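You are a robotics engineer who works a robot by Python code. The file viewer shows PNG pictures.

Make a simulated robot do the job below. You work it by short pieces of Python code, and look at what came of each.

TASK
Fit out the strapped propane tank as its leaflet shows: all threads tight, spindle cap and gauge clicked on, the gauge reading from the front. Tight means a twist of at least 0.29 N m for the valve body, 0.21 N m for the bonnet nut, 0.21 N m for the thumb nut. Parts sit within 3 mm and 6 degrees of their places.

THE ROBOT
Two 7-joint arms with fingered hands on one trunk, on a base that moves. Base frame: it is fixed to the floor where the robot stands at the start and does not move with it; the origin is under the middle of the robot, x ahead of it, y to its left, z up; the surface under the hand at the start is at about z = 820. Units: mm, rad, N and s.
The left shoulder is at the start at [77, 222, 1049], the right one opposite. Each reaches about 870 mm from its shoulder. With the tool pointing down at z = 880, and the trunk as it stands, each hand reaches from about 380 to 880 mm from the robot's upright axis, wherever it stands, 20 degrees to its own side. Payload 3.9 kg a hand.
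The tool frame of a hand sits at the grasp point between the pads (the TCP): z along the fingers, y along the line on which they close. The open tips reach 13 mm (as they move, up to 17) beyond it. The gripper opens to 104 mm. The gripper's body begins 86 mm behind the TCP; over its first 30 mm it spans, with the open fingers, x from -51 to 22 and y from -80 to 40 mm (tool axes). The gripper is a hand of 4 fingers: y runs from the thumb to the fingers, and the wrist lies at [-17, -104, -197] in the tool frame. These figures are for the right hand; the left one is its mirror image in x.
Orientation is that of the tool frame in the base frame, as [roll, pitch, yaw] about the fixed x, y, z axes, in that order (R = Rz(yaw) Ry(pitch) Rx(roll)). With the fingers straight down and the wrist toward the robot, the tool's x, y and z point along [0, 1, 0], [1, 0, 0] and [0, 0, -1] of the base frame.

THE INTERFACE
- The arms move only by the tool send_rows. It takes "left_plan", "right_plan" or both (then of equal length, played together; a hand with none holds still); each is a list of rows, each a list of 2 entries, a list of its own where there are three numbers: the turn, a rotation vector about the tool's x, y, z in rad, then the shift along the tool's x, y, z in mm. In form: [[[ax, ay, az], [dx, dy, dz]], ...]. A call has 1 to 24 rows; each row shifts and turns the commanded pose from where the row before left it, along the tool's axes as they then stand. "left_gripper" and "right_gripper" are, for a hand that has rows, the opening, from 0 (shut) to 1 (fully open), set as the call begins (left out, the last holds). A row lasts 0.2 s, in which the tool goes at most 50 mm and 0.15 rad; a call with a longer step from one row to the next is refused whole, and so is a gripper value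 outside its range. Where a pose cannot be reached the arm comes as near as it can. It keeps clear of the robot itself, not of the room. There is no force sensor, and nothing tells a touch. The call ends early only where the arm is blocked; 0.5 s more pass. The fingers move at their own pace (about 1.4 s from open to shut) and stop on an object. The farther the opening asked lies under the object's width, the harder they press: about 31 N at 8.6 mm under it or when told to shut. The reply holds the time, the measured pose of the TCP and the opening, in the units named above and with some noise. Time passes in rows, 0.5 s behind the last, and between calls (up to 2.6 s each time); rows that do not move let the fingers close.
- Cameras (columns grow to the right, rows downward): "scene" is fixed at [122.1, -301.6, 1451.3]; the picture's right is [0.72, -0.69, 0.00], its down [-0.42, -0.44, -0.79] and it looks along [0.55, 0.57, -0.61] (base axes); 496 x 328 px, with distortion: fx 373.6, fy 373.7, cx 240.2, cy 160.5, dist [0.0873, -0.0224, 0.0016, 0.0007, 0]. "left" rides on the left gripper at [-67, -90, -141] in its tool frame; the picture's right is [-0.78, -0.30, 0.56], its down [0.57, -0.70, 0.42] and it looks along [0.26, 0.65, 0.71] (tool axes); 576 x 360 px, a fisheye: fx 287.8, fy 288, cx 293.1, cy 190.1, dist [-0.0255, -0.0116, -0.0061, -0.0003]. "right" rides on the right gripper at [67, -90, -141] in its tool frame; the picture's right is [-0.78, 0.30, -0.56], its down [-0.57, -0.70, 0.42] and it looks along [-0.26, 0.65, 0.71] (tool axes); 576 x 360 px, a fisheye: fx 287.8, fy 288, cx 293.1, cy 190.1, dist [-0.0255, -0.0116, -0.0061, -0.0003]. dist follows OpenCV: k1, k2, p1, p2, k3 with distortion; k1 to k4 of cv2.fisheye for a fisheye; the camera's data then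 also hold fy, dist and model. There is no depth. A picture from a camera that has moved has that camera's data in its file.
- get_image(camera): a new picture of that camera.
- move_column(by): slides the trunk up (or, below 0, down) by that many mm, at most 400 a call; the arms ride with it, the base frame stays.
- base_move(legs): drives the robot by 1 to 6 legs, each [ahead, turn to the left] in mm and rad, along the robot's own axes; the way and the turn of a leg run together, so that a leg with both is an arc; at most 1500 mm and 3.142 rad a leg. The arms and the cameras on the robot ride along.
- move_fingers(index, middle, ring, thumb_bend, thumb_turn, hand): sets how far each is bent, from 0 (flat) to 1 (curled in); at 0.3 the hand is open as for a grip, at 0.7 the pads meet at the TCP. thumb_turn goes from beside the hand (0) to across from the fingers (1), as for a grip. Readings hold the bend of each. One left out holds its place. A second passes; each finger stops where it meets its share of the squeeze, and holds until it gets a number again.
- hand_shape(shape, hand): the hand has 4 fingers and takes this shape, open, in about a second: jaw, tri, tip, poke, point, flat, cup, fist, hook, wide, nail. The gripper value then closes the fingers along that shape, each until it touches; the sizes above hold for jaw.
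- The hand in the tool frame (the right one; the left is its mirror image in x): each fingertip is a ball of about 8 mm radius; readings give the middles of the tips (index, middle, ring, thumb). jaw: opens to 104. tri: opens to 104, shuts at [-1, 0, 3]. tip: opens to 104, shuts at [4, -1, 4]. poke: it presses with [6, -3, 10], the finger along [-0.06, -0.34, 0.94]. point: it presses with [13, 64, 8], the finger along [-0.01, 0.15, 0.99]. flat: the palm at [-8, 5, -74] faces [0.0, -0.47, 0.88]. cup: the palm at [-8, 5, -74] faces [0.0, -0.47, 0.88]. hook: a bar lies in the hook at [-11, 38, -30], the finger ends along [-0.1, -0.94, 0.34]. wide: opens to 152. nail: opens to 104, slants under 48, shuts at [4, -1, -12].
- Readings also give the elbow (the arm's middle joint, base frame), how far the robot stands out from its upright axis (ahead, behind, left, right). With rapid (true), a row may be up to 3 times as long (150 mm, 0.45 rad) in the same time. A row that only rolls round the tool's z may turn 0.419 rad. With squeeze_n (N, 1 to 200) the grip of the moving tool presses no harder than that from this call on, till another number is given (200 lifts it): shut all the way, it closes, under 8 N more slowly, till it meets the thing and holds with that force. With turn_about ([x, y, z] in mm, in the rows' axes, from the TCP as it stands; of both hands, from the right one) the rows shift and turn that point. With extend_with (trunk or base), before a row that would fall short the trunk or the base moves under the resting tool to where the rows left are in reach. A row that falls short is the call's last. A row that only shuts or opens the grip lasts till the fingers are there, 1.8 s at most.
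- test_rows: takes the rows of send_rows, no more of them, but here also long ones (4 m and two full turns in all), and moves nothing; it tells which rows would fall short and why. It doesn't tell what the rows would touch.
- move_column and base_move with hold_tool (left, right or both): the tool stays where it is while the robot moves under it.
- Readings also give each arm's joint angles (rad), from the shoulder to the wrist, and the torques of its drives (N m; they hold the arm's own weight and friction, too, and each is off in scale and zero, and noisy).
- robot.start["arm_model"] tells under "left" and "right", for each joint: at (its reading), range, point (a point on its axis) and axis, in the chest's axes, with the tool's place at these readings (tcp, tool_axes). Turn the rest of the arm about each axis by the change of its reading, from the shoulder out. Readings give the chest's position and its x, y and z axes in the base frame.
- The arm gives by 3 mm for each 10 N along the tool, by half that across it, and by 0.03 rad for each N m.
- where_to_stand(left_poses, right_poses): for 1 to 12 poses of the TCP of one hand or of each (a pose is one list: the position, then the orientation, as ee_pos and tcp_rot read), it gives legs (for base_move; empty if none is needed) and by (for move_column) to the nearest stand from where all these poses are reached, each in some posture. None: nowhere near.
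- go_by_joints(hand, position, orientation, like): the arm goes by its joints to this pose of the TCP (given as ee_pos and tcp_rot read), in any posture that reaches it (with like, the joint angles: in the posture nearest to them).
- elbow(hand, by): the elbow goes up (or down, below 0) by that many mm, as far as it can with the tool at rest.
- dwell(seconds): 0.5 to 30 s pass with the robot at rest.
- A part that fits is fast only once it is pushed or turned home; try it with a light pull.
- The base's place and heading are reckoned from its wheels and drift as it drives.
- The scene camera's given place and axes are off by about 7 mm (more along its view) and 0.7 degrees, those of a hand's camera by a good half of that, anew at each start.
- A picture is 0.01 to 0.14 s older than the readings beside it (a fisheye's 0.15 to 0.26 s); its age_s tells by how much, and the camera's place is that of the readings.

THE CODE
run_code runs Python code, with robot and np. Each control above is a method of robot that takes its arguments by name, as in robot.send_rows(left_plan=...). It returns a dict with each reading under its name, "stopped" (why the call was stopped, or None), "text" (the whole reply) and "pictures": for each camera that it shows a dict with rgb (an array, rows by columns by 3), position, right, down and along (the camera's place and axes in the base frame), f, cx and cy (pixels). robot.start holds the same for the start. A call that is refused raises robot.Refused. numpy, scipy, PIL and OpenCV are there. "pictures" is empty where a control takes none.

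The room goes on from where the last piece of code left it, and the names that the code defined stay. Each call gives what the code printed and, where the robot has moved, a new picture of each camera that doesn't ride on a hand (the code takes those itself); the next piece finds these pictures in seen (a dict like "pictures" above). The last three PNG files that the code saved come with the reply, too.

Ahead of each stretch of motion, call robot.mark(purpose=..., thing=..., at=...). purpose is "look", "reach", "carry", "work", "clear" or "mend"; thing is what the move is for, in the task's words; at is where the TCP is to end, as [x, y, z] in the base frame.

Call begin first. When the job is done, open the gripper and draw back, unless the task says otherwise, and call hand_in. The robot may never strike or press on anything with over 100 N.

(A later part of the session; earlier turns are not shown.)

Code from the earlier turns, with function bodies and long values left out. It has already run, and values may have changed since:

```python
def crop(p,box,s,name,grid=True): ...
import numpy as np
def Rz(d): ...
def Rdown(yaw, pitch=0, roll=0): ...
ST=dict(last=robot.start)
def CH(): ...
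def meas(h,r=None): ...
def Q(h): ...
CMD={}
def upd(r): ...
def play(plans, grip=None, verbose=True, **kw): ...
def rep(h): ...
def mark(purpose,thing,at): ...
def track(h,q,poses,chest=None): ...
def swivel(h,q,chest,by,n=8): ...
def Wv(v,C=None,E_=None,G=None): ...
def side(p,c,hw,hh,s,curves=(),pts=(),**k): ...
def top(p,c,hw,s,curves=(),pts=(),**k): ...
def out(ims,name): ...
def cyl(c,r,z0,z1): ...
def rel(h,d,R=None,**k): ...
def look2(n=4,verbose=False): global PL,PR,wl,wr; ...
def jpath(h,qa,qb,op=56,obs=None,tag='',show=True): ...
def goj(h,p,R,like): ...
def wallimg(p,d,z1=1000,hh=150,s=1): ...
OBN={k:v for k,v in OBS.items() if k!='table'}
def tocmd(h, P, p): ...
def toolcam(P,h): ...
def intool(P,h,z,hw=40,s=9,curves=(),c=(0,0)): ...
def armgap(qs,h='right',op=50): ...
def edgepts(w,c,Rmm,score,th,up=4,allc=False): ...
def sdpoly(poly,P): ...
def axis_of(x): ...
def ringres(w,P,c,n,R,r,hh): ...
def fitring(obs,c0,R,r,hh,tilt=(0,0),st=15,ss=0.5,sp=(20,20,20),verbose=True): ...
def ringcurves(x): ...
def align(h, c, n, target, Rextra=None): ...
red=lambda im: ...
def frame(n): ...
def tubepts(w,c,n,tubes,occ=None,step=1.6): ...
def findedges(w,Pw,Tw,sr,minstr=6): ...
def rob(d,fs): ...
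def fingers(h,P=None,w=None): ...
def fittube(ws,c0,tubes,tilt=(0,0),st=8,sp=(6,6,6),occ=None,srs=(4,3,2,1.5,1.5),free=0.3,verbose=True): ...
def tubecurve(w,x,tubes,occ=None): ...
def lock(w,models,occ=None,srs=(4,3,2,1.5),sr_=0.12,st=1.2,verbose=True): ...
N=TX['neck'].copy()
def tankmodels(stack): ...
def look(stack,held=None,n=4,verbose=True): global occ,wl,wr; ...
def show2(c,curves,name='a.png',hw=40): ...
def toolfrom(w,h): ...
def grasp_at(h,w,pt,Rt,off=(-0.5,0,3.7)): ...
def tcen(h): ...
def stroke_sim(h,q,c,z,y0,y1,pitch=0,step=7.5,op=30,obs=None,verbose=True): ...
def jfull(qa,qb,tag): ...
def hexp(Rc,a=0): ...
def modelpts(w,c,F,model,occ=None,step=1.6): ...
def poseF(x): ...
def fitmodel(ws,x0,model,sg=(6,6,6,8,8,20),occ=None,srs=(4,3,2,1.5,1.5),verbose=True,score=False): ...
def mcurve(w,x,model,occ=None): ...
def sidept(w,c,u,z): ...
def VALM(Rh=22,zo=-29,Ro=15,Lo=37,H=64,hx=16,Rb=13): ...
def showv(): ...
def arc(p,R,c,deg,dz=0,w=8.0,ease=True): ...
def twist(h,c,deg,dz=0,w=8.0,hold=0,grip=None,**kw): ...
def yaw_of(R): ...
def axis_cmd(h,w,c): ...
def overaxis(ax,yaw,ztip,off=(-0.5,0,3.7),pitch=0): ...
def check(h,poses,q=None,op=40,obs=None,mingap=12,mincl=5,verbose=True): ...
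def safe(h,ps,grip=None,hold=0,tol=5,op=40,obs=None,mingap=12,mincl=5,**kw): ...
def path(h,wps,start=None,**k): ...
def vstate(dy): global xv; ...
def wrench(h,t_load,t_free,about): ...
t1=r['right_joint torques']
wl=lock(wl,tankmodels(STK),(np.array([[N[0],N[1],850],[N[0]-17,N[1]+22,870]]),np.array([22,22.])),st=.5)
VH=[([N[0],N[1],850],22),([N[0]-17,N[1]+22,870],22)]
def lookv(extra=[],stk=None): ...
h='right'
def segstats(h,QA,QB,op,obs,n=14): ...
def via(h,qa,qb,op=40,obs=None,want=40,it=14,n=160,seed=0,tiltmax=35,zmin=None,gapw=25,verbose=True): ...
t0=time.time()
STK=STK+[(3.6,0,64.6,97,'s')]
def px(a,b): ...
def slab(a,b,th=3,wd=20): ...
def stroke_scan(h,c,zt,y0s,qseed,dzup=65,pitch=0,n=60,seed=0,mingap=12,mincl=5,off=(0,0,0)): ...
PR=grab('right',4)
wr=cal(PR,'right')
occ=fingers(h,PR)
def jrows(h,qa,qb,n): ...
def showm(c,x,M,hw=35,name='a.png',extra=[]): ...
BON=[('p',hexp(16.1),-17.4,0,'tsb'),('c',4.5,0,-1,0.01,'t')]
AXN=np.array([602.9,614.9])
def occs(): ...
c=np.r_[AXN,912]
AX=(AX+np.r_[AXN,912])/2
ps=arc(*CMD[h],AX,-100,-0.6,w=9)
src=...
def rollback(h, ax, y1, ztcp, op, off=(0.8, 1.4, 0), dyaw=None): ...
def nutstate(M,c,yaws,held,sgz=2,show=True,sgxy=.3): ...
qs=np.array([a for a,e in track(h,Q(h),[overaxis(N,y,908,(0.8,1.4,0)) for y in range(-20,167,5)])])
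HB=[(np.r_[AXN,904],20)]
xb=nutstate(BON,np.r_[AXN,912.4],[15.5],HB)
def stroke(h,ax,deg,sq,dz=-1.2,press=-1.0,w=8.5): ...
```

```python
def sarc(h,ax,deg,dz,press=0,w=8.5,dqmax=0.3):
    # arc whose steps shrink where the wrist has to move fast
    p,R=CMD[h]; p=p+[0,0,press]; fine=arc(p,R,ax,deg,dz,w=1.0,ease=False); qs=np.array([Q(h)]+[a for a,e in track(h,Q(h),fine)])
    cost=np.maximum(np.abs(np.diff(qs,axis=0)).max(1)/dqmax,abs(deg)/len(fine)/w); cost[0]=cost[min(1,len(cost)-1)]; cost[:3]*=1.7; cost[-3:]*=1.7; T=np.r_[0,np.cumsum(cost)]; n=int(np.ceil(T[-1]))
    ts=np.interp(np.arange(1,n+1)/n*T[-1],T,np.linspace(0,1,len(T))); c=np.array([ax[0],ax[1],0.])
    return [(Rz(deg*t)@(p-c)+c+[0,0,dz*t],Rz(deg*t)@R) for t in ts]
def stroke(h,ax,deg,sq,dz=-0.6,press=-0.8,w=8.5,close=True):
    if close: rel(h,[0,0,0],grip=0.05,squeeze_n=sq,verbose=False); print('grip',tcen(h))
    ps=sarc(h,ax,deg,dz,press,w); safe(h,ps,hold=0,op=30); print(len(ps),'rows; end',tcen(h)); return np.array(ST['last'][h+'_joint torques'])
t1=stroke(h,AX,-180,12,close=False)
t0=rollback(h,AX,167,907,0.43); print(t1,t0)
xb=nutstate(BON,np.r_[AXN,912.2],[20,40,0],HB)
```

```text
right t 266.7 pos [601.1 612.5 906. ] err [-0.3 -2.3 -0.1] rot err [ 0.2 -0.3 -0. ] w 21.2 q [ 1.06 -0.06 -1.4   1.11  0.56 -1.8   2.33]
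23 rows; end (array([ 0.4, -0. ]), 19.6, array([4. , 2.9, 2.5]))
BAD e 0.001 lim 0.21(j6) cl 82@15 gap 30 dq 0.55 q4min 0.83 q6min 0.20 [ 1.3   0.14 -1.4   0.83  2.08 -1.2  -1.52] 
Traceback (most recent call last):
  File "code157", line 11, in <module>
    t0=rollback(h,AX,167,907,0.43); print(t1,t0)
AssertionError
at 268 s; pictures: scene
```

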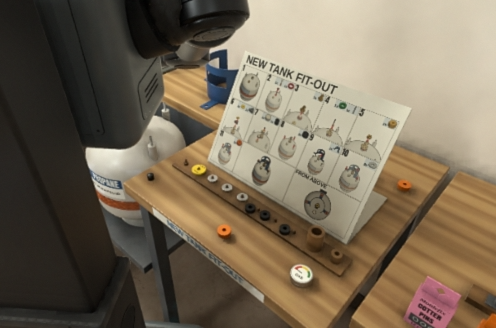

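```python
for by,pt in ((0,0),(-40,0),(-70,0),(0,-5)):
    q2=swivel(h,Q(h),CH(),by) if by else Q(h)
    print(by,pt,q2.round(2),end=' '); check(h,[overaxis(AX,y,907,(0.8,1.4,0),pt) for y in np.linspace(-14,167,30)],q=q2)
xb=nutstate(BON,np.r_[AXN,912.2],[20,40,0],HB)
```

```text
0 0 [ 1.06 -0.07 -1.4   1.1   0.56 -1.8   2.32] BAD e 0.001 lim 0.21(j6) cl 82@15 gap 33 dq 0.56 q4min 0.83 q6min 0.19 [ 1.3   0.14 -1.4   0.83  2.08 -1.2  -1.52] 
-40 0 [ 0.84 -0.19 -1.13  1.01  0.14 -1.83  2.11] OK  e 0.000 lim 0.17(j6) cl 68@16 gap 33 dq 0.23 q4min 0.85 q6min 0.63 [ 1.23  0.14 -1.26  0.85  1.91 -1.25 -1.49] 
-70 0 [ 0.69 -0.35 -0.86  0.91 -0.28 -1.78  1.93] BAD e 0.000 lim 0.05(j2) cl 64@18 gap 33 dq 0.16 q4min 0.86 q6min 0.94 [ 1.11  0.09 -1.02  0.86  1.64 -1.36 -1.46] 
0 -5 [ 1.06 -0.07 -1.4   1.1   0.56 -1.8   2.32] OK  e 0.000 lim 0.24(j6) cl 83@8 gap 35 dq 0.24 q4min 0.92 q6min 0.55 [ 1.3   0.16 -1.39  0.92  1.95 -1.18 -1.42] 
lock [-0.04  0.01 -0.01  0.29 -0.06  0.11] inl 331/583
lock [ 0.09 -0.09 -0.04 -1.22  0.82  1.64] inl 161/405
part [602.46 614.63 912.28   0.04   0.01  26.96] score 101 left only z 912.40 yaw 26.1
at 268 s; pictures: a.png
```

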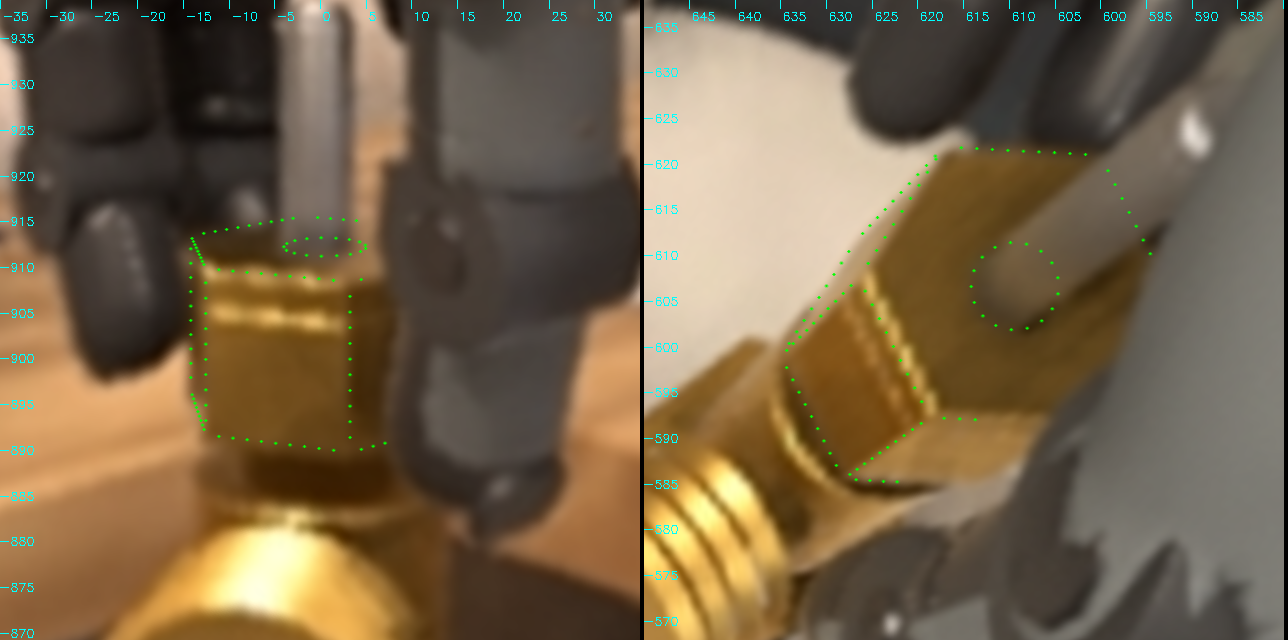

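```python
src=open('lib25.py').read().replace("    rel(h,[0,0,0],grip=op,verbose=False); tf=","    if opening: rel(h,[0,0,0],grip=op,verbose=False)\n    tf=").replace("dyaw=None):","dyaw=None,opening=True):"); open('lib25.py','w').write(src); exec(src)
r=upd(robot.elbow(hand=h,by=-35)); rep(h)
rollback(h,AX,172,906.5,0.43,opening=False)
t1=stroke(h,AX,-185,12)
rel(h,[0,0,0],grip=0.43); t0=np.array(ST['last'][h+'_joint torques']); print(t1,t0)
xb=nutstate(BON,np.r_[AXN,911.7],[20,40,0],HB)
```

```text
right t 269.0 pos [600.6 615.8 907. ] err [-0.8  1.   0.9] rot err [0.  0.3 0.2] w 44.6 q [ 0.91 -0.15 -1.21  1.04  0.27 -1.84  2.17]
right t 272.1 pos [604.5 615.3 906.3] err [ 0.  -0.5 -0.2] rot err [0.1 0.2 0.2] w 44.4 q [ 1.26  0.08 -1.26  0.75  1.94 -1.32 -1.6 ]
grip (array([1.6, 1.2]), 20.3, array([5.2, 3. , 2. ]))
right t 278.5 pos [602.3 612.7 906. ] err [ 0.9 -2.1  0.9] rot err [-0.  -0.1 -0.3] w 19.7 q [ 1.01 -0.07 -1.35  1.11  0.48 -1.82  2.27]
23 rows; end (array([-0.1, -0.1]), 19.5, array([4.1, 3.4, 2.4]))
right t 280.0 pos [601.1 613.6 905.8] err [-0.3 -1.2  0.7] rot err [0.  0.  0.1] w 44.4 q [ 1.01 -0.07 -1.35  1.11  0.48 -1.81  2.26]
[14.66 -2.16  7.1   3.14 -2.39  0.24  0.3 ] [12.01 -2.04  5.96  3.41 -1.46 -0.51  0.04]
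lock [-0.05  0.01 -0.03  0.28 -0.    0.07] inl 337/589
lock [ 0.07 -0.03 -0.02 -0.88  0.82  2.2 ] inl 153/412
part [602.77 614.58 911.53   0.02  -0.01  27.19] score 112 left only z 911.14 yaw 27.3
at 280 s; pictures: scene, a.png
```

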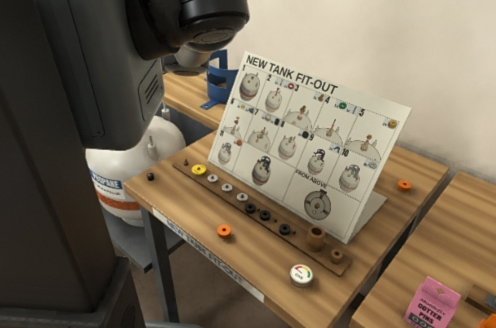

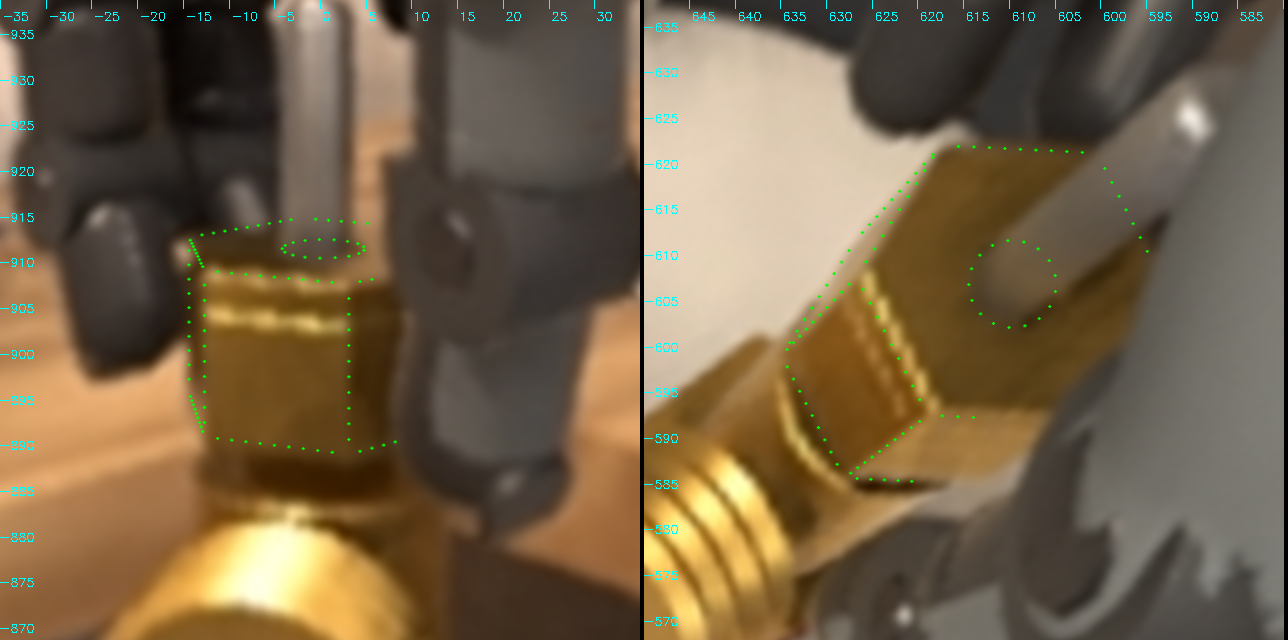

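```python
src=open('lib25.py').read().replace("np.linspace(0,1,30)],op=op*104","np.linspace(0,1,50)],op=op*104"); open('lib25.py','w').write(src); exec(src)
def cycle(y0,deg,zt,sq,zexp,yaws,**k):
    rollback(h,AX,y0,zt,0.43,opening=False); assert Q(h)[5]<0
    t1=stroke(h,AX,deg,sq,**k)
    rel(h,[0,0,0],grip=0.43,verbose=False); t0=np.array(ST['last'][h+'_joint torques']); print(t1,t0,wrench(h,t1,t0,np.r_[AXN,905])[0])
    return nutstate(BON,np.r_[AXN,zexp],yaws,HB)
xb=cycle(172,-185,905.8,12,910.8,[27,47,7])
```

```text
right t 283.1 pos [603.6 615.2 907.4] err [-0.9 -0.6  1.6] rot err [0.1 0.3 0.3] w 44.7 q [ 1.28  0.09 -1.31  0.75  2.   -1.3  -1.61]
grip (array([1.2, 1.2]), 20.4, array([4.3, 3.4, 1.8]))
right t 289.5 pos [601.  612.7 904.4] err [-0.4 -2.1 -0. ] rot err [ 0.3 -0.1  0. ] w 22.0 q [ 1.03 -0.06 -1.39  1.12  0.52 -1.81  2.29]
23 rows; end (array([2.2, 0. ]), 19.5, array([3.7, 3. , 1.9]))
[14.69 -1.39  6.94  2.34 -2.57  0.12  0.37] [12.13 -1.61  6.1   3.19 -1.46 -0.52  0.06] [ 2.9   6.41  0.19 -0.21 -0.13 -0.2 ]
lock [-0.04  0.01 -0.02  0.22  0.01  0.06] inl 342/587
lock [ 0.08 -0.03  0.   -0.85  1.06  2.32] inl 158/412
part [602.75 614.54 910.74   0.03  -0.05  28.54] score 94 left only z 910.46 yaw 28.5
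at 291 s; pictures: scene, a.png
```

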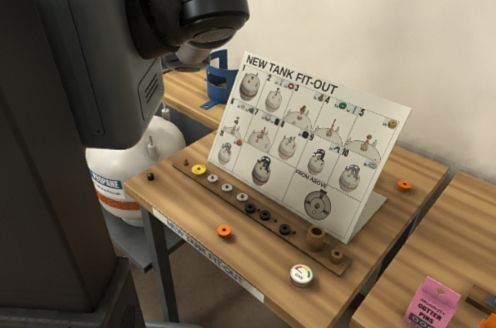

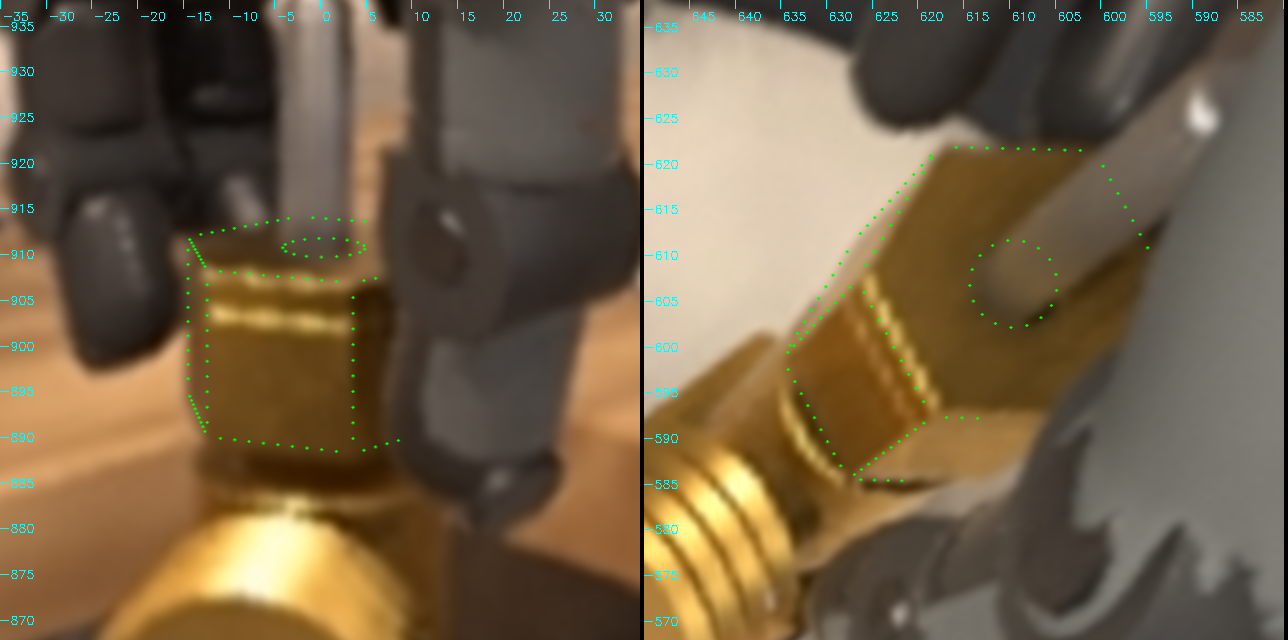

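```python
AX=AX+[0,-0.4,0]
xb=cycle(173,-186,905.2,12,910.0,[28,48,8])
```

```text
right t 294.6 pos [603.9 614.9 906. ] err [-0.6 -0.5  0.8] rot err [ 0.   0.1 -0.1] w 44.5 q [ 1.28  0.08 -1.3   0.74  1.98 -1.32 -1.62]
grip (array([1.2, 1.5]), 20.1, array([3.6, 3.2, 2.6]))
right t 300.9 pos [601.7 613.3 906.3] err [ 0.3 -1.1  2.5] rot err [-0.1 -0.  -0.4] w 20.7 q [ 1.04 -0.06 -1.39  1.12  0.53 -1.81  2.29]
23 rows; end (array([ 1.1, -0.8]), 19.6, array([3.9, 2.3, 2.7]))
[14.28 -1.87  7.08  2.86 -2.17 -0.1   0.31] [11.97 -1.4   6.16  3.12 -1.48 -0.53  0.07] [ 1.21  4.73  1.38 -0.24  0.02 -0.25]
lock [-0.04  0.01 -0.02  0.3  -0.01  0.14] inl 342/588
lock [ 0.07 -0.08 -0.07 -1.11  0.47  1.88] inl 150/410
part [602.85 614.76 909.6   -0.07   0.07  27.68] score 110 left only z 909.31 yaw 28.2
at 302 s; pictures: scene, a.png
```

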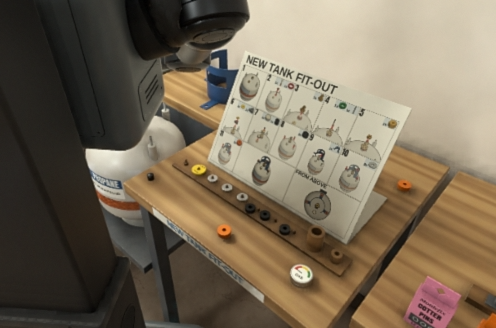

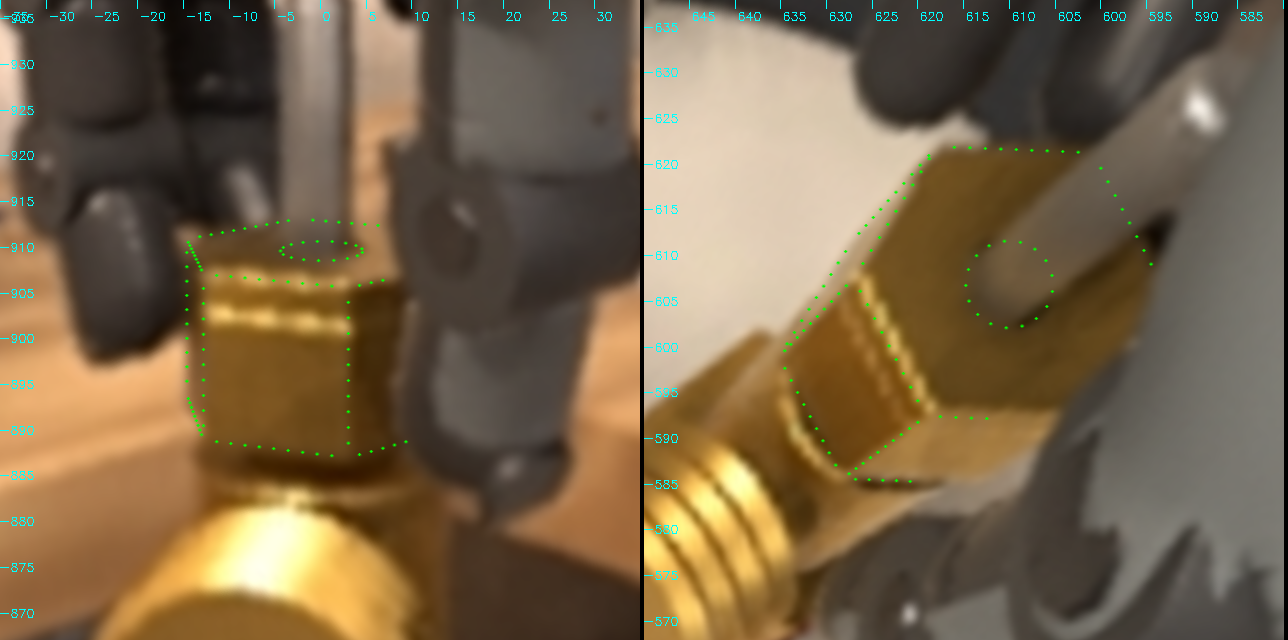

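```python
rollback(h,AX,173,904.8,0.43,opening=False); assert Q(h)[5]<0
t1=stroke(h,AX,-120,14,dz=-0.4); print(t1)
xb=nutstate(BON,np.r_[AXN,909.2],[28,48,8],HB); print('hand yaw',yaw_of(CMD[h][1]))
```

```text
right t 305.8 pos [605.2 614.8 905.7] err [ 0.7 -0.6  0.9] rot err [ 0.1  0.2 -0.3] w 44.8 q [ 1.28  0.08 -1.31  0.74  2.   -1.31 -1.62]
grip (array([0.5, 1.8]), 19.6, array([3.8, 2.8, 1.8]))
right t 310.9 pos [603.4 612.8 906.5] err [ 0.6 -0.4  2.9] rot err [0.3 0.1 0.2] w 21.8 q [ 1.01  0.39 -1.51  1.62  0.37 -1.16  1.47]
16 rows; end (array([2.2, 0.4]), 19.4, array([3.7, 2.1, 1.7]))
[13.23  0.44  9.72  2.31 -1.81  0.03  0.17]
lock [-0.04  0.01 -0.02  0.25 -0.05 -0.02] inl 349/595
lock [-0.14 -0.   -0.07 -0.09  2.69 -0.82] inl 131/443
part [602.7  615.01 908.91  -0.04   0.05  37.82] score 92 left only z 908.90 yaw 38.3
hand yaw 53.00000000000001
at 311 s; pictures: scene, a.png
```

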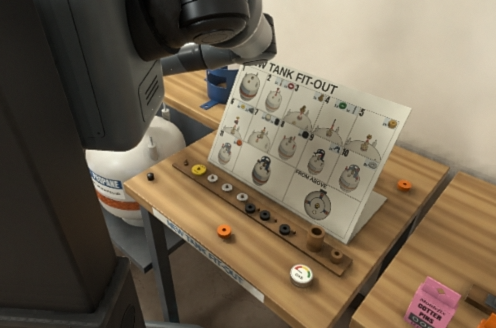

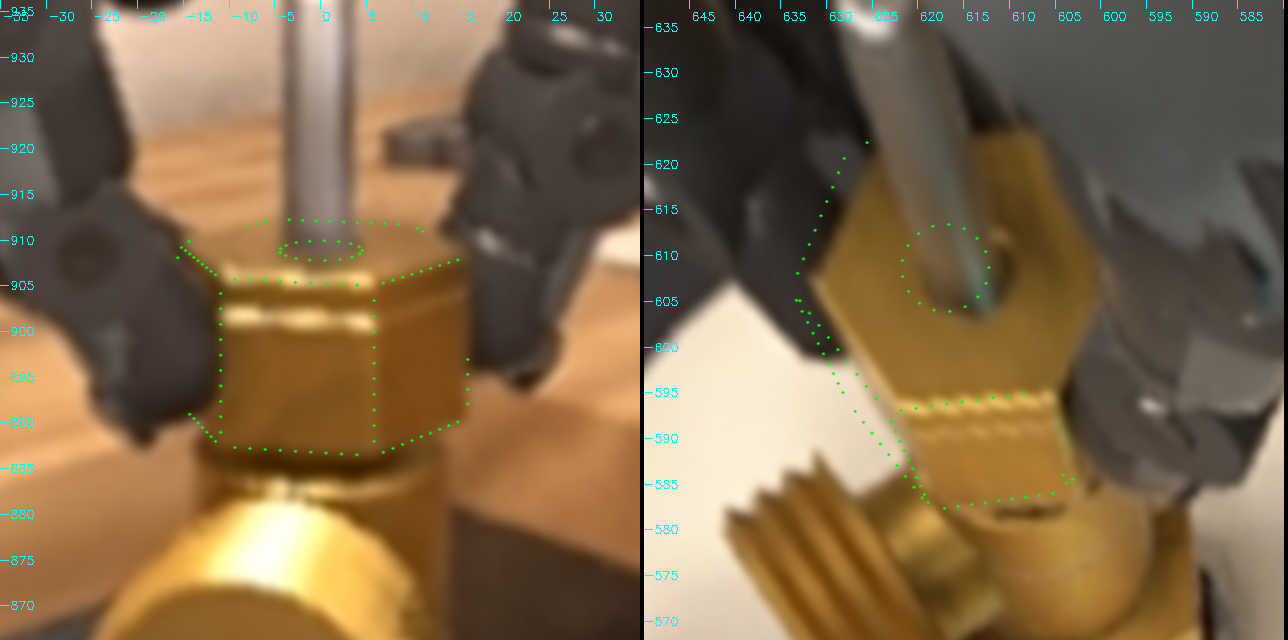

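```python
t1=stroke(h,AX,-64,14,dz=0.6,press=0,close=False,w=7); print(t1)
xb=nutstate(BON,np.r_[AXN,908.9],[34,54,14],HB); print('hand yaw',yaw_of(CMD[h][1]))
```

```text
right t 313.2 pos [601.  612.1 905.9] err [-0.4 -2.2  1.7] rot err [-0.1 -0.1 -0.2] w 20.1 q [ 1.03 -0.04 -1.39  1.15  0.52 -1.8   2.27]
10 rows; end (array([2.2, 0.4]), 19.4, array([3.7, 2.1, 1.7]))
[14.55 -2.29  7.25  2.85 -2.34 -0.08  0.28]
lock [-0.04  0.01 -0.    0.23 -0.04  0.11] inl 345/595
lock [ 0.16 -0.09 -0.18  0.09 -0.69 -1.09] inl 188/458
part [602.84 614.59 908.49   0.01   0.02  32.09] score 72 left only z 908.32 yaw 33.1
hand yaw -10.999999999999998
at 313 s; pictures: scene, a.png
```

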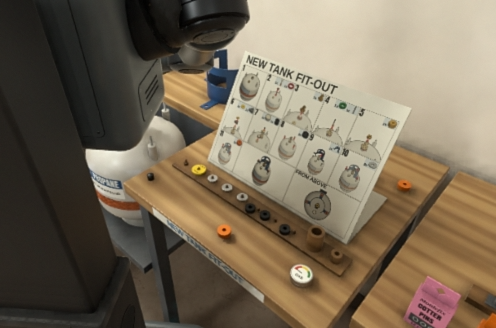

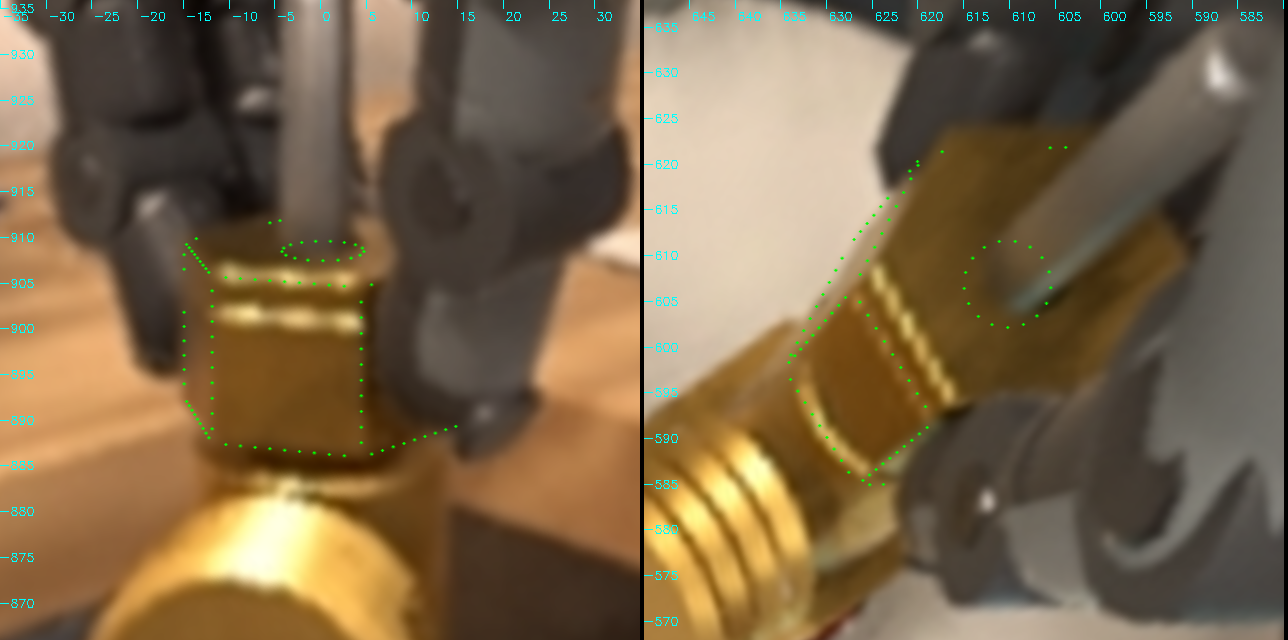

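```python
rel(h,[0,0,0],grip=0.43,verbose=False)
xb=nutstate(BON,np.r_[AXN,908.6],[33],HB,show=False)
rollback(h,AX,xb[5]+90+2,904.6,0.43,opening=False); assert Q(h)[5]<0
y_n0=xb[5]; y_h0=yaw_of(CMD[h][1])
t1=stroke(h,AX,-60,24,dz=0,press=0,w=6); print(t1)
xb=nutstate(BON,np.r_[AXN,908.5],[y_n0-50,y_n0-30,y_n0-10],HB); print('hand turned',yaw_of(CMD[h][1])-y_h0,'nut',xb[5]-y_n0)
```

```text
lock [-0.05  0.01 -0.02  0.3  -0.04  0.09] inl 358/595
lock [ 0.08 -0.05  0.02 -0.93  0.2   1.75] inl 164/421
part [602.78 614.57 908.59  -0.01   0.1   31.03] score 101 left only z 908.43 yaw 30.6
right t 317.4 pos [604.2 613.3 907.8] err [-0.2 -0.8  3.2] rot err [-0.1  0.1  0.1] w 44.9 q [ 1.45  0.46 -1.78  1.47  1.81 -0.42 -0.38]
grip (array([2.7, 2. ]), 19.1, array([4. , 2.5, 1.9]))
right t 321.5 pos [605.2 612.6 907.3] err [ 2.1 -0.6  2.7] rot err [ 0.1 -0.1  0. ] w 18.3 q [ 1.14  0.46 -1.63  1.65  0.44 -0.98  1.44]
12 rows; end (array([2.3, 0.7]), 18.9, array([3.9, 2.8, 1.3]))
[14.2   0.39 11.3   2.23 -1.93  0.49  0.26]
lock [-0.04  0.03 -0.02  0.21  0.02  0.06] inl 336/596
lock [-0.03 -0.05 -0.08 -0.9   1.92 -0.16] inl 204/452
part [602.99 614.97 908.29  -0.02   0.1  -21.24] score 111 left only z 908.17 yaw -20.0
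hand turned -59.99999999999998 nut -52.27040994747173
at 322 s; pictures: scene, a.png
```

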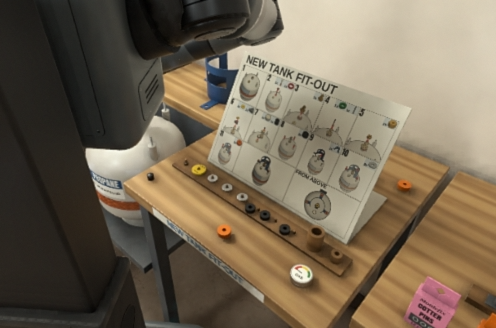

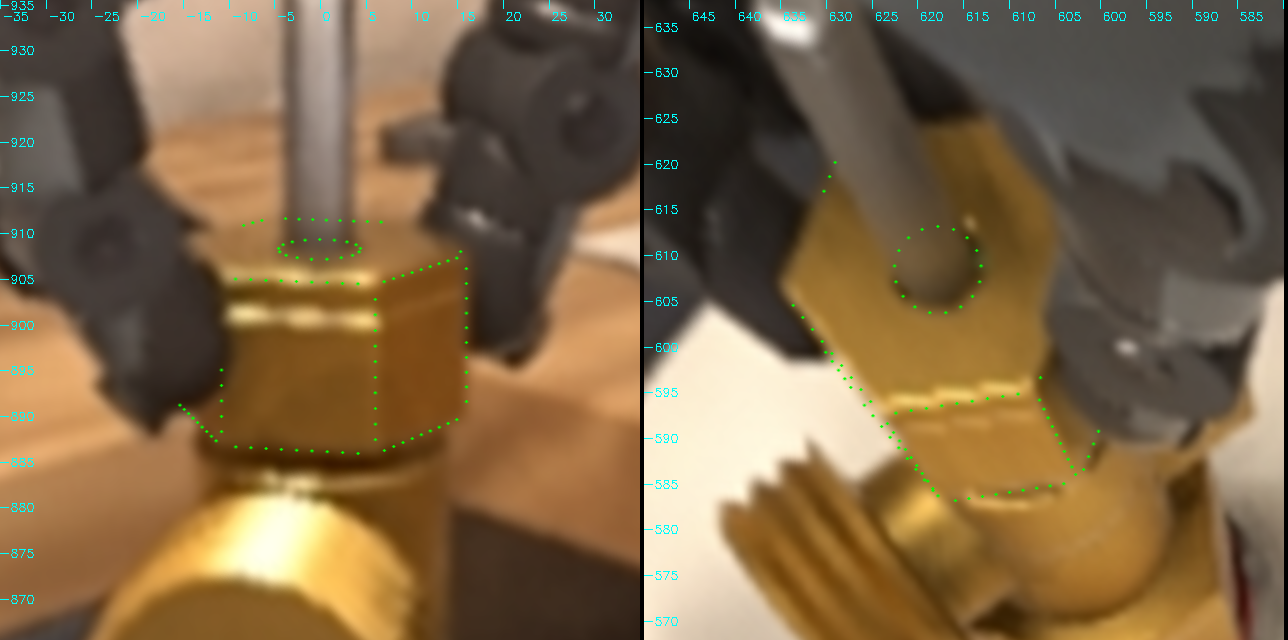

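```python
y_n1=xb[5]
t1=stroke(h,AX,-40,24,dz=1,press=0,w=6,close=False); print(t1)
xb=nutstate(BON,np.r_[AXN,908.2],[y_n1-40,y_n1-22,y_n1-5],HB); print('nut',xb[5]-y_n1)
```

```text
right t 323.4 pos [601.3 612.1 907.2] err [-0.7 -1.4  1.6] rot err [0.  0.1 0.2] w 17.9 q [ 1.06  0.22 -1.53  1.49  0.44 -1.5   1.92]
8 rows; end (array([2.5, 0. ]), 19.5, array([3.9, 2.8, 1.9]))
[14.33 -0.76 10.42  2.39 -2.46  0.31  0.35]
lock [-0.02  0.01 -0.02  0.23 -0.03 -0.03] inl 350/595
lock [-0.08  0.01 -0.14 -0.06  2.62  0.52] inl 159/436
part [602.98 614.75 907.89  -0.02   0.   -46.13] score 70 left only z 907.88 yaw -53.3
nut -24.887762289224412
at 323 s; pictures: scene, a.png
```

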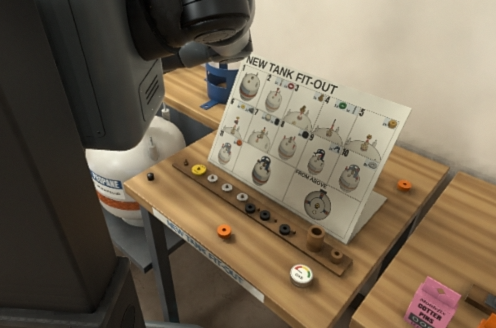

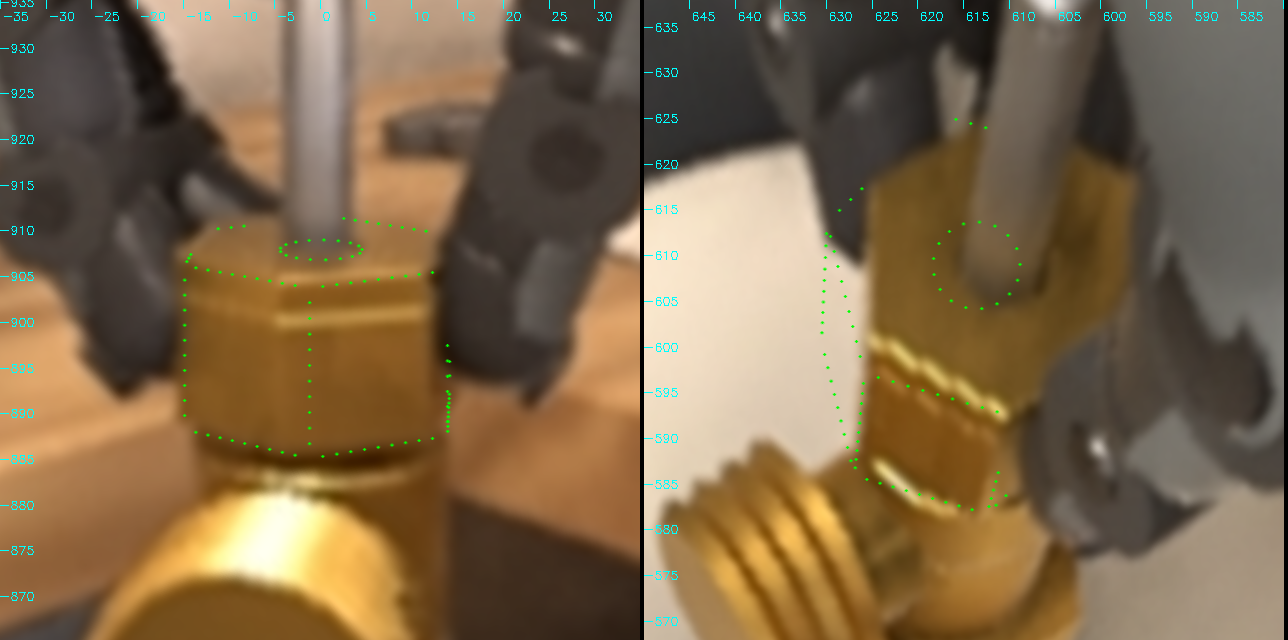

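```python
def nutyaw(M,c,yaws,show=True):
    global wl,wr,occ
    look2(); occ=fingers(h,PR); wl=lock(wl,tankmodels(STK[2:5]),(np.vstack([occ[0]]+[a for a,b in VH+HB]),np.r_[occ[1],[b for a,b in VH+HB]]),st=.5,verbose=False)
    rs=[fitmodel([wr],np.r_[c+[dx,dy,0],0,0,y],M,sg=(2,2,.3,.3,.3,10),occ=occ,srs=(4,3,2,1.5,1.5),score=True,verbose=False) for y in yaws for dx,dy in ((0,0),(1.5,-1.5),(-1.5,-1.5),(0,1.5))]
    x,s=max(rs,key=lambda a:a[1]); zl=fitmodel([wl],np.r_[c,0,0,x[5]],M,sg=(.2,.2,2,.05,.05,5),occ=occ,srs=(2,1.5),verbose=False)
    print('right',x.round(2),'score %d'%s,'left z %.2f yaw %.1f'%(zl[2],zl[5]))
    if show: out([side(wl,c-[0,0,8],35,35,9,[mcurve(wl,zl,M,occ)],tick=5),top(wr,c-[0,0,8],35,9,[mcurve(wr,x,M,occ)],tick=5)],'a.png')
    return x[5]
y1=nutyaw(BON,np.r_[AXN,907.9],[-58],show=False)
t1=stroke(h,AX,-35,24,dz=0,press=0,w=6,close=False); print(t1)
y2=nutyaw(BON,np.r_[AXN,907.8],[y1-35,y1-15]); print('nut',y2-y1)
```

```text
right [604.69 614.16 907.95   0.02   0.01 -60.54] score 48 left z 907.98 yaw -56.6
right t 325.1 pos [600.6 612.  907.6] err [-0.8 -2.3  2. ] rot err [-0.3 -0.2  0.3] w 17.3 q [ 1.08 -0.03 -1.43  1.16  0.58 -1.79  2.31]
7 rows; end (array([1.5, 0.6]), 18.4, array([4. , 2.8, 2.2]))
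[14.44 -1.77  7.58  2.51 -2.59 -0.01  0.45]
right [603.56 612.98 907.79   0.01   0.01 -89.15] score 43 left z 907.74 yaw -88.5
nut -28.61267819363806
at 325 s; pictures: scene, a.png
```

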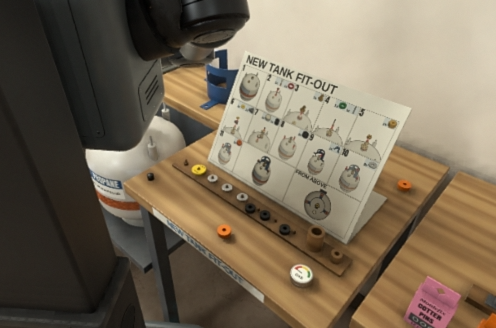

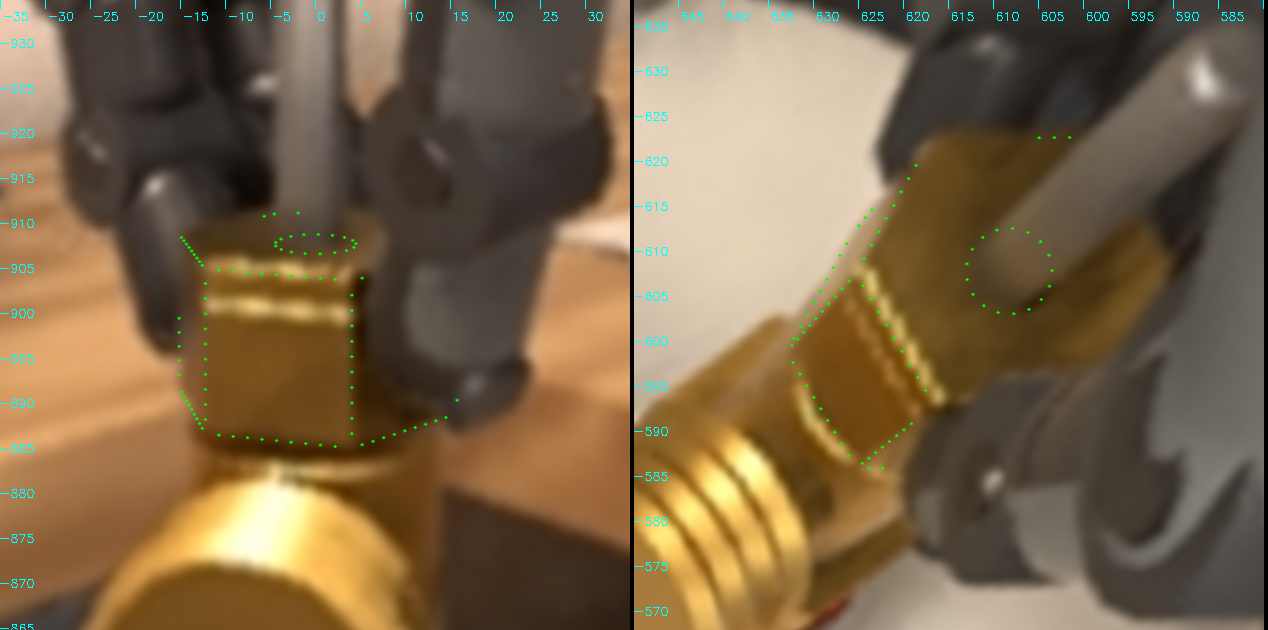

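```python
rel(h,[0,0,0],grip=0.43,verbose=False); t0=np.array(ST['last'][h+'_joint torques']); print(t0,wrench(h,t1,t0,np.r_[AXN,903])[0])
y0=nutyaw(BON,np.r_[AXN,907.8],[31],show=False)
rollback(h,AX,y0+90+3,905.5,0.43,opening=False); assert Q(h)[5]<0; print(ST['last'][h+'_joint torques'])
t1=stroke(h,AX,-45,28,dz=0,press=0,w=6); print(t1)
y2=nutyaw(BON,np.r_[AXN,907.6],[y0-40,y0-20]); print('nut',y2-y0)
```

```text
[12.15 -1.2   6.52  2.68 -1.45 -0.54  0.07] [ 1.05  5.17  1.64 -0.05 -0.22 -0.21]
right [603.47 613.15 907.85  -0.    -0.02  31.15] score 61 left z 907.96 yaw 32.0
BAD e 0.001 lim 0.03(j3) cl 82@33 gap 34 dq 0.23 q4min 1.14 q6min 0.05 [ 1.86  0.16 -2.54  1.43  1.18  0.38  0.79] 
Traceback (most recent call last):
  File "code167", line 3, in <module>
    rollback(h,AX,y0+90+3,905.5,0.43,opening=False); assert Q(h)[5]<0; print(ST['last'][h+'_joint torques'])
    ~~~~~~~~^^^^^^^^^^^^^^^^^^^^^^^^^^^^^^^^^^^^^^^
AssertionError
at 327 s; pictures: scene
```

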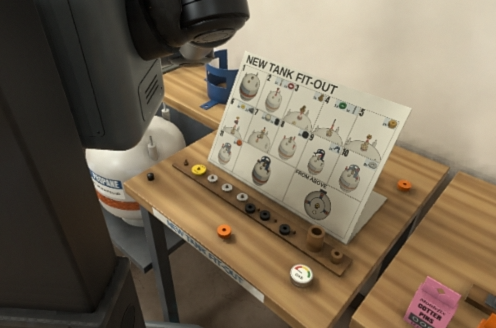

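```python
rollback(h,AX,y0+30+3,905.5,0.43,opening=False); assert Q(h)[5]<0; print(ST['last'][h+'_joint torques'])
t1=stroke(h,AX,-45,28,dz=0,press=0,w=6); print(t1)
y2=nutyaw(BON,np.r_[AXN,907.6],[y0-40,y0-20]); print('nut',y2-y0)
```

```text
right t 328.2 pos [602.7 612.7 907.6] err [-0.4 -0.5  2.1] rot err [-0.3 -0.1  0.3] w 44.1 q [ 1.17  0.46 -1.66  1.65  0.47 -0.95  1.43]
[12.56, 2.31, 9.43, 2.02, -1.24, 0.11, 0.13]
grip (array([2.7, 1.2]), 19.5, array([3.6, 2.4, 1.9]))
right t 331.7 pos [603.4 612.4 907.4] err [ 1.5 -1.2  1.9] rot err [ 0.2 -0.   0.3] w 16.0 q [ 1.09  0.2  -1.54  1.47  0.48 -1.53  1.98]
9 rows; end (array([1. , 0.1]), 18.5, array([3.4, 3. , 1.2]))
[13.71 -1.61  9.74  2.96 -1.98  0.02  0.57]
right [604.76 613.55 907.62   0.05  -0.07  16.71] score 41 left z 907.75 yaw 17.1
nut -14.438994393621577
at 332 s; pictures: scene, a.png
```

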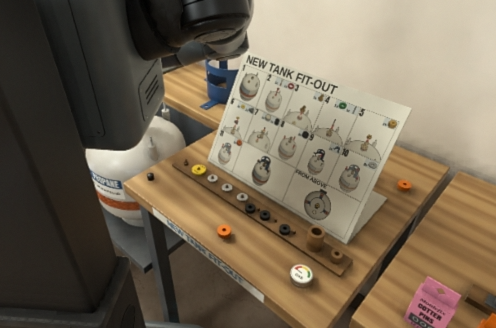

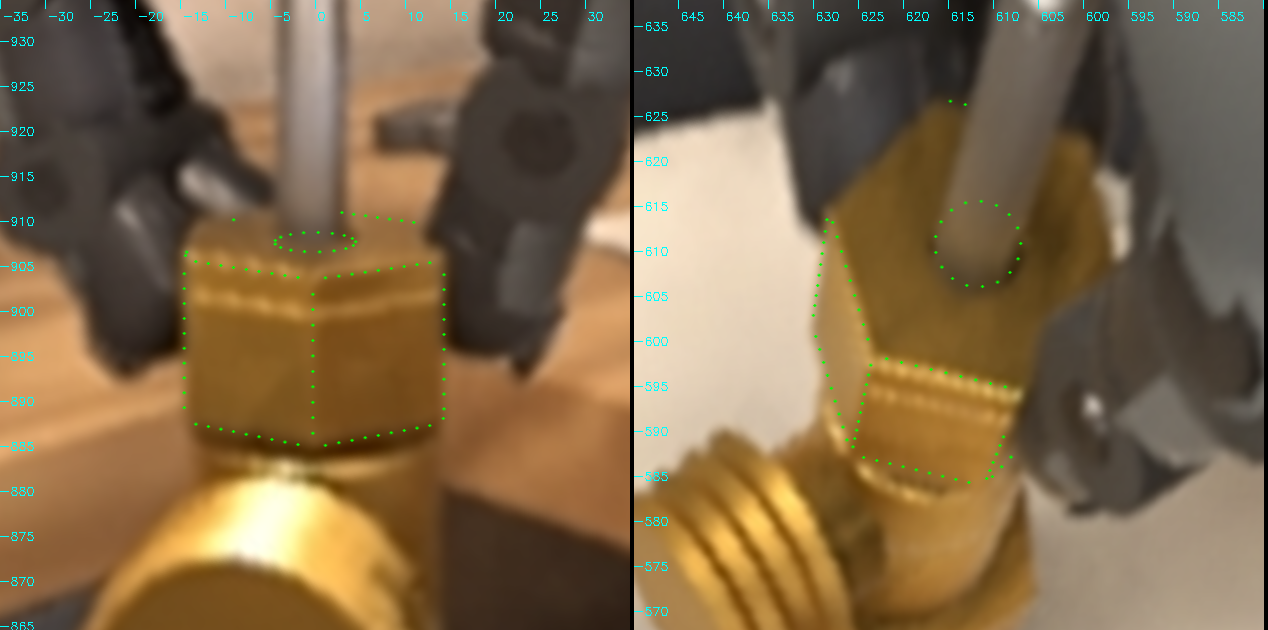

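```python
ps=sarc(h,AX,-18,0,0,w=4); safe(h,ps,hold=1,op=30,grip=0.0,squeeze_n=40); t1=np.array(ST['last'][h+'_joint torques']); print(t1,tcen(h),ST['last']['right_fingertips'])
y3=nutyaw(BON,np.r_[AXN,907.6],[y2-15,y2-3]); print('nut',y3-y2)
```

```text
right t 333.3 pos [602.3 610.3 908. ] err [ 0.7 -3.7  2.5] rot err [-0.1 -0.2  1. ] w 15.4 q [ 1.06  0.07 -1.47  1.32  0.52 -1.7   2.15]
[14.76 -2.07  9.47  3.06 -2.42  0.45  0.84] (array([ 3.9, -0.2]), 19.4, array([4. , 2.1, 2.5])) [[8.0, 18.7, 4.0], [-10.6, 12.6, 2.1], [-30.2, -3.8, -63.9], [-5.2, -17.3, 2.5]]
right [603.87 612.57 907.6    0.02  -0.04   4.74] score 42 left z 907.62 yaw 3.9
nut -11.967895436188423
at 333 s; pictures: scene, a.png
```

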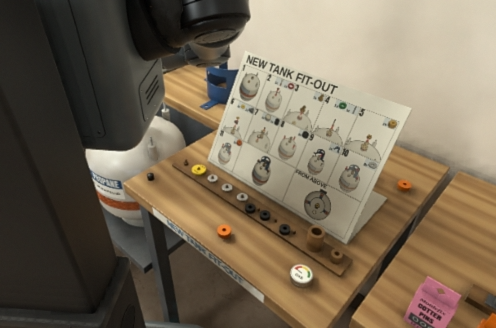

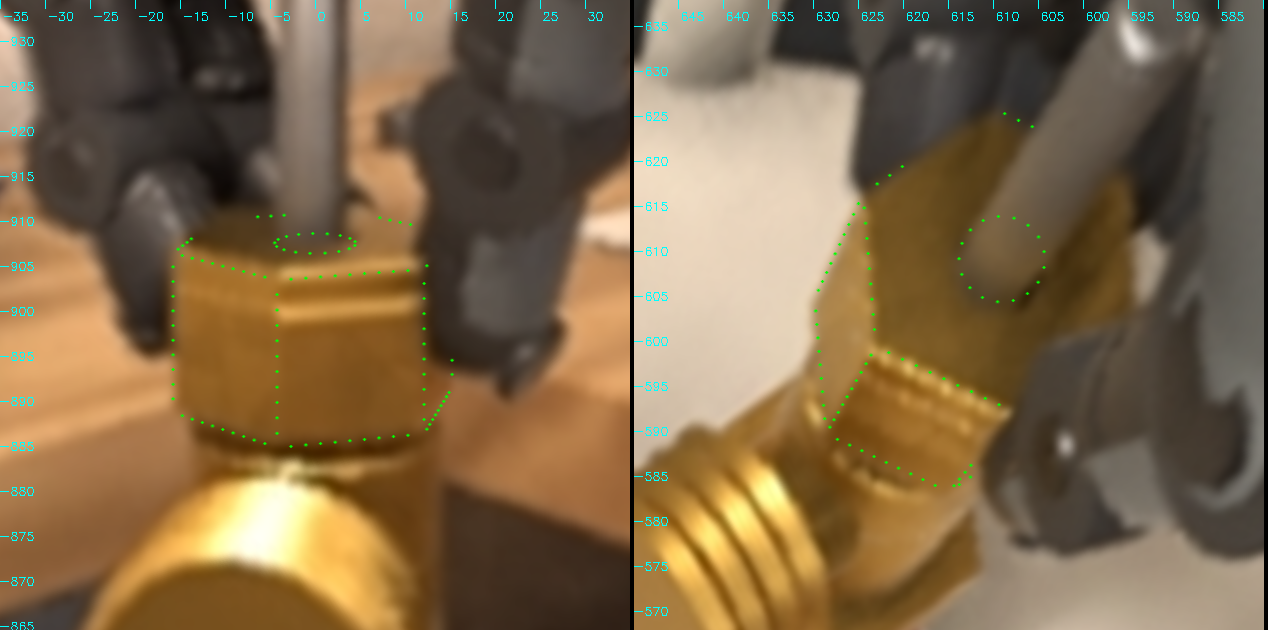

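```python
mark('clear','bonnet nut',np.r_[AXN,975])
rel(h,[0,0,0],grip=0.55); t0=np.array(ST['last'][h+'_joint torques']); print(t0,wrench(h,t1,t0,np.r_[AXN,903]))
y4=nutyaw(BON,np.r_[AXN,907.6],[y3],show=False)
wh=np.array([943.5,241,834.])
ims=[top(Wv(v),wh,50,4.5) for v in ('R2','R9','R16')]+[side(wl,wh-[0,0,5],50,25,4.5)]
out(ims,'a.png')
# leaflet: final top view and step 6/7
w4=Wv('R4'); w3=Wv('R3'); Lc,LR,_=OBN['leaf']
out([crop(w4,(200,160,280,240),8,None,False),crop(w3,(85,35,165,135),7,None,False)],'b.png')
```

```text
right t 334.8 pos [601.8 614.7 908.3] err [0.2 0.7 2.8] rot err [-0.1 -0.1  0.2] w 57.0 q [ 1.07  0.06 -1.47  1.3   0.52 -1.7   2.16]
[11.9  -0.51  7.21  2.76 -1.49 -0.45  0.08] (array([-0.52,  7.13,  2.43, -0.1 ,  0.06, -0.66]), array([0.97, 2.1 , 1.3 , 0.4 , 0.29, 0.23]))
right [604.6  613.91 907.65   0.04  -0.07   5.53] score 58 left z 907.99 yaw 5.4
at 335 s; pictures: scene, a.png, b.png
```

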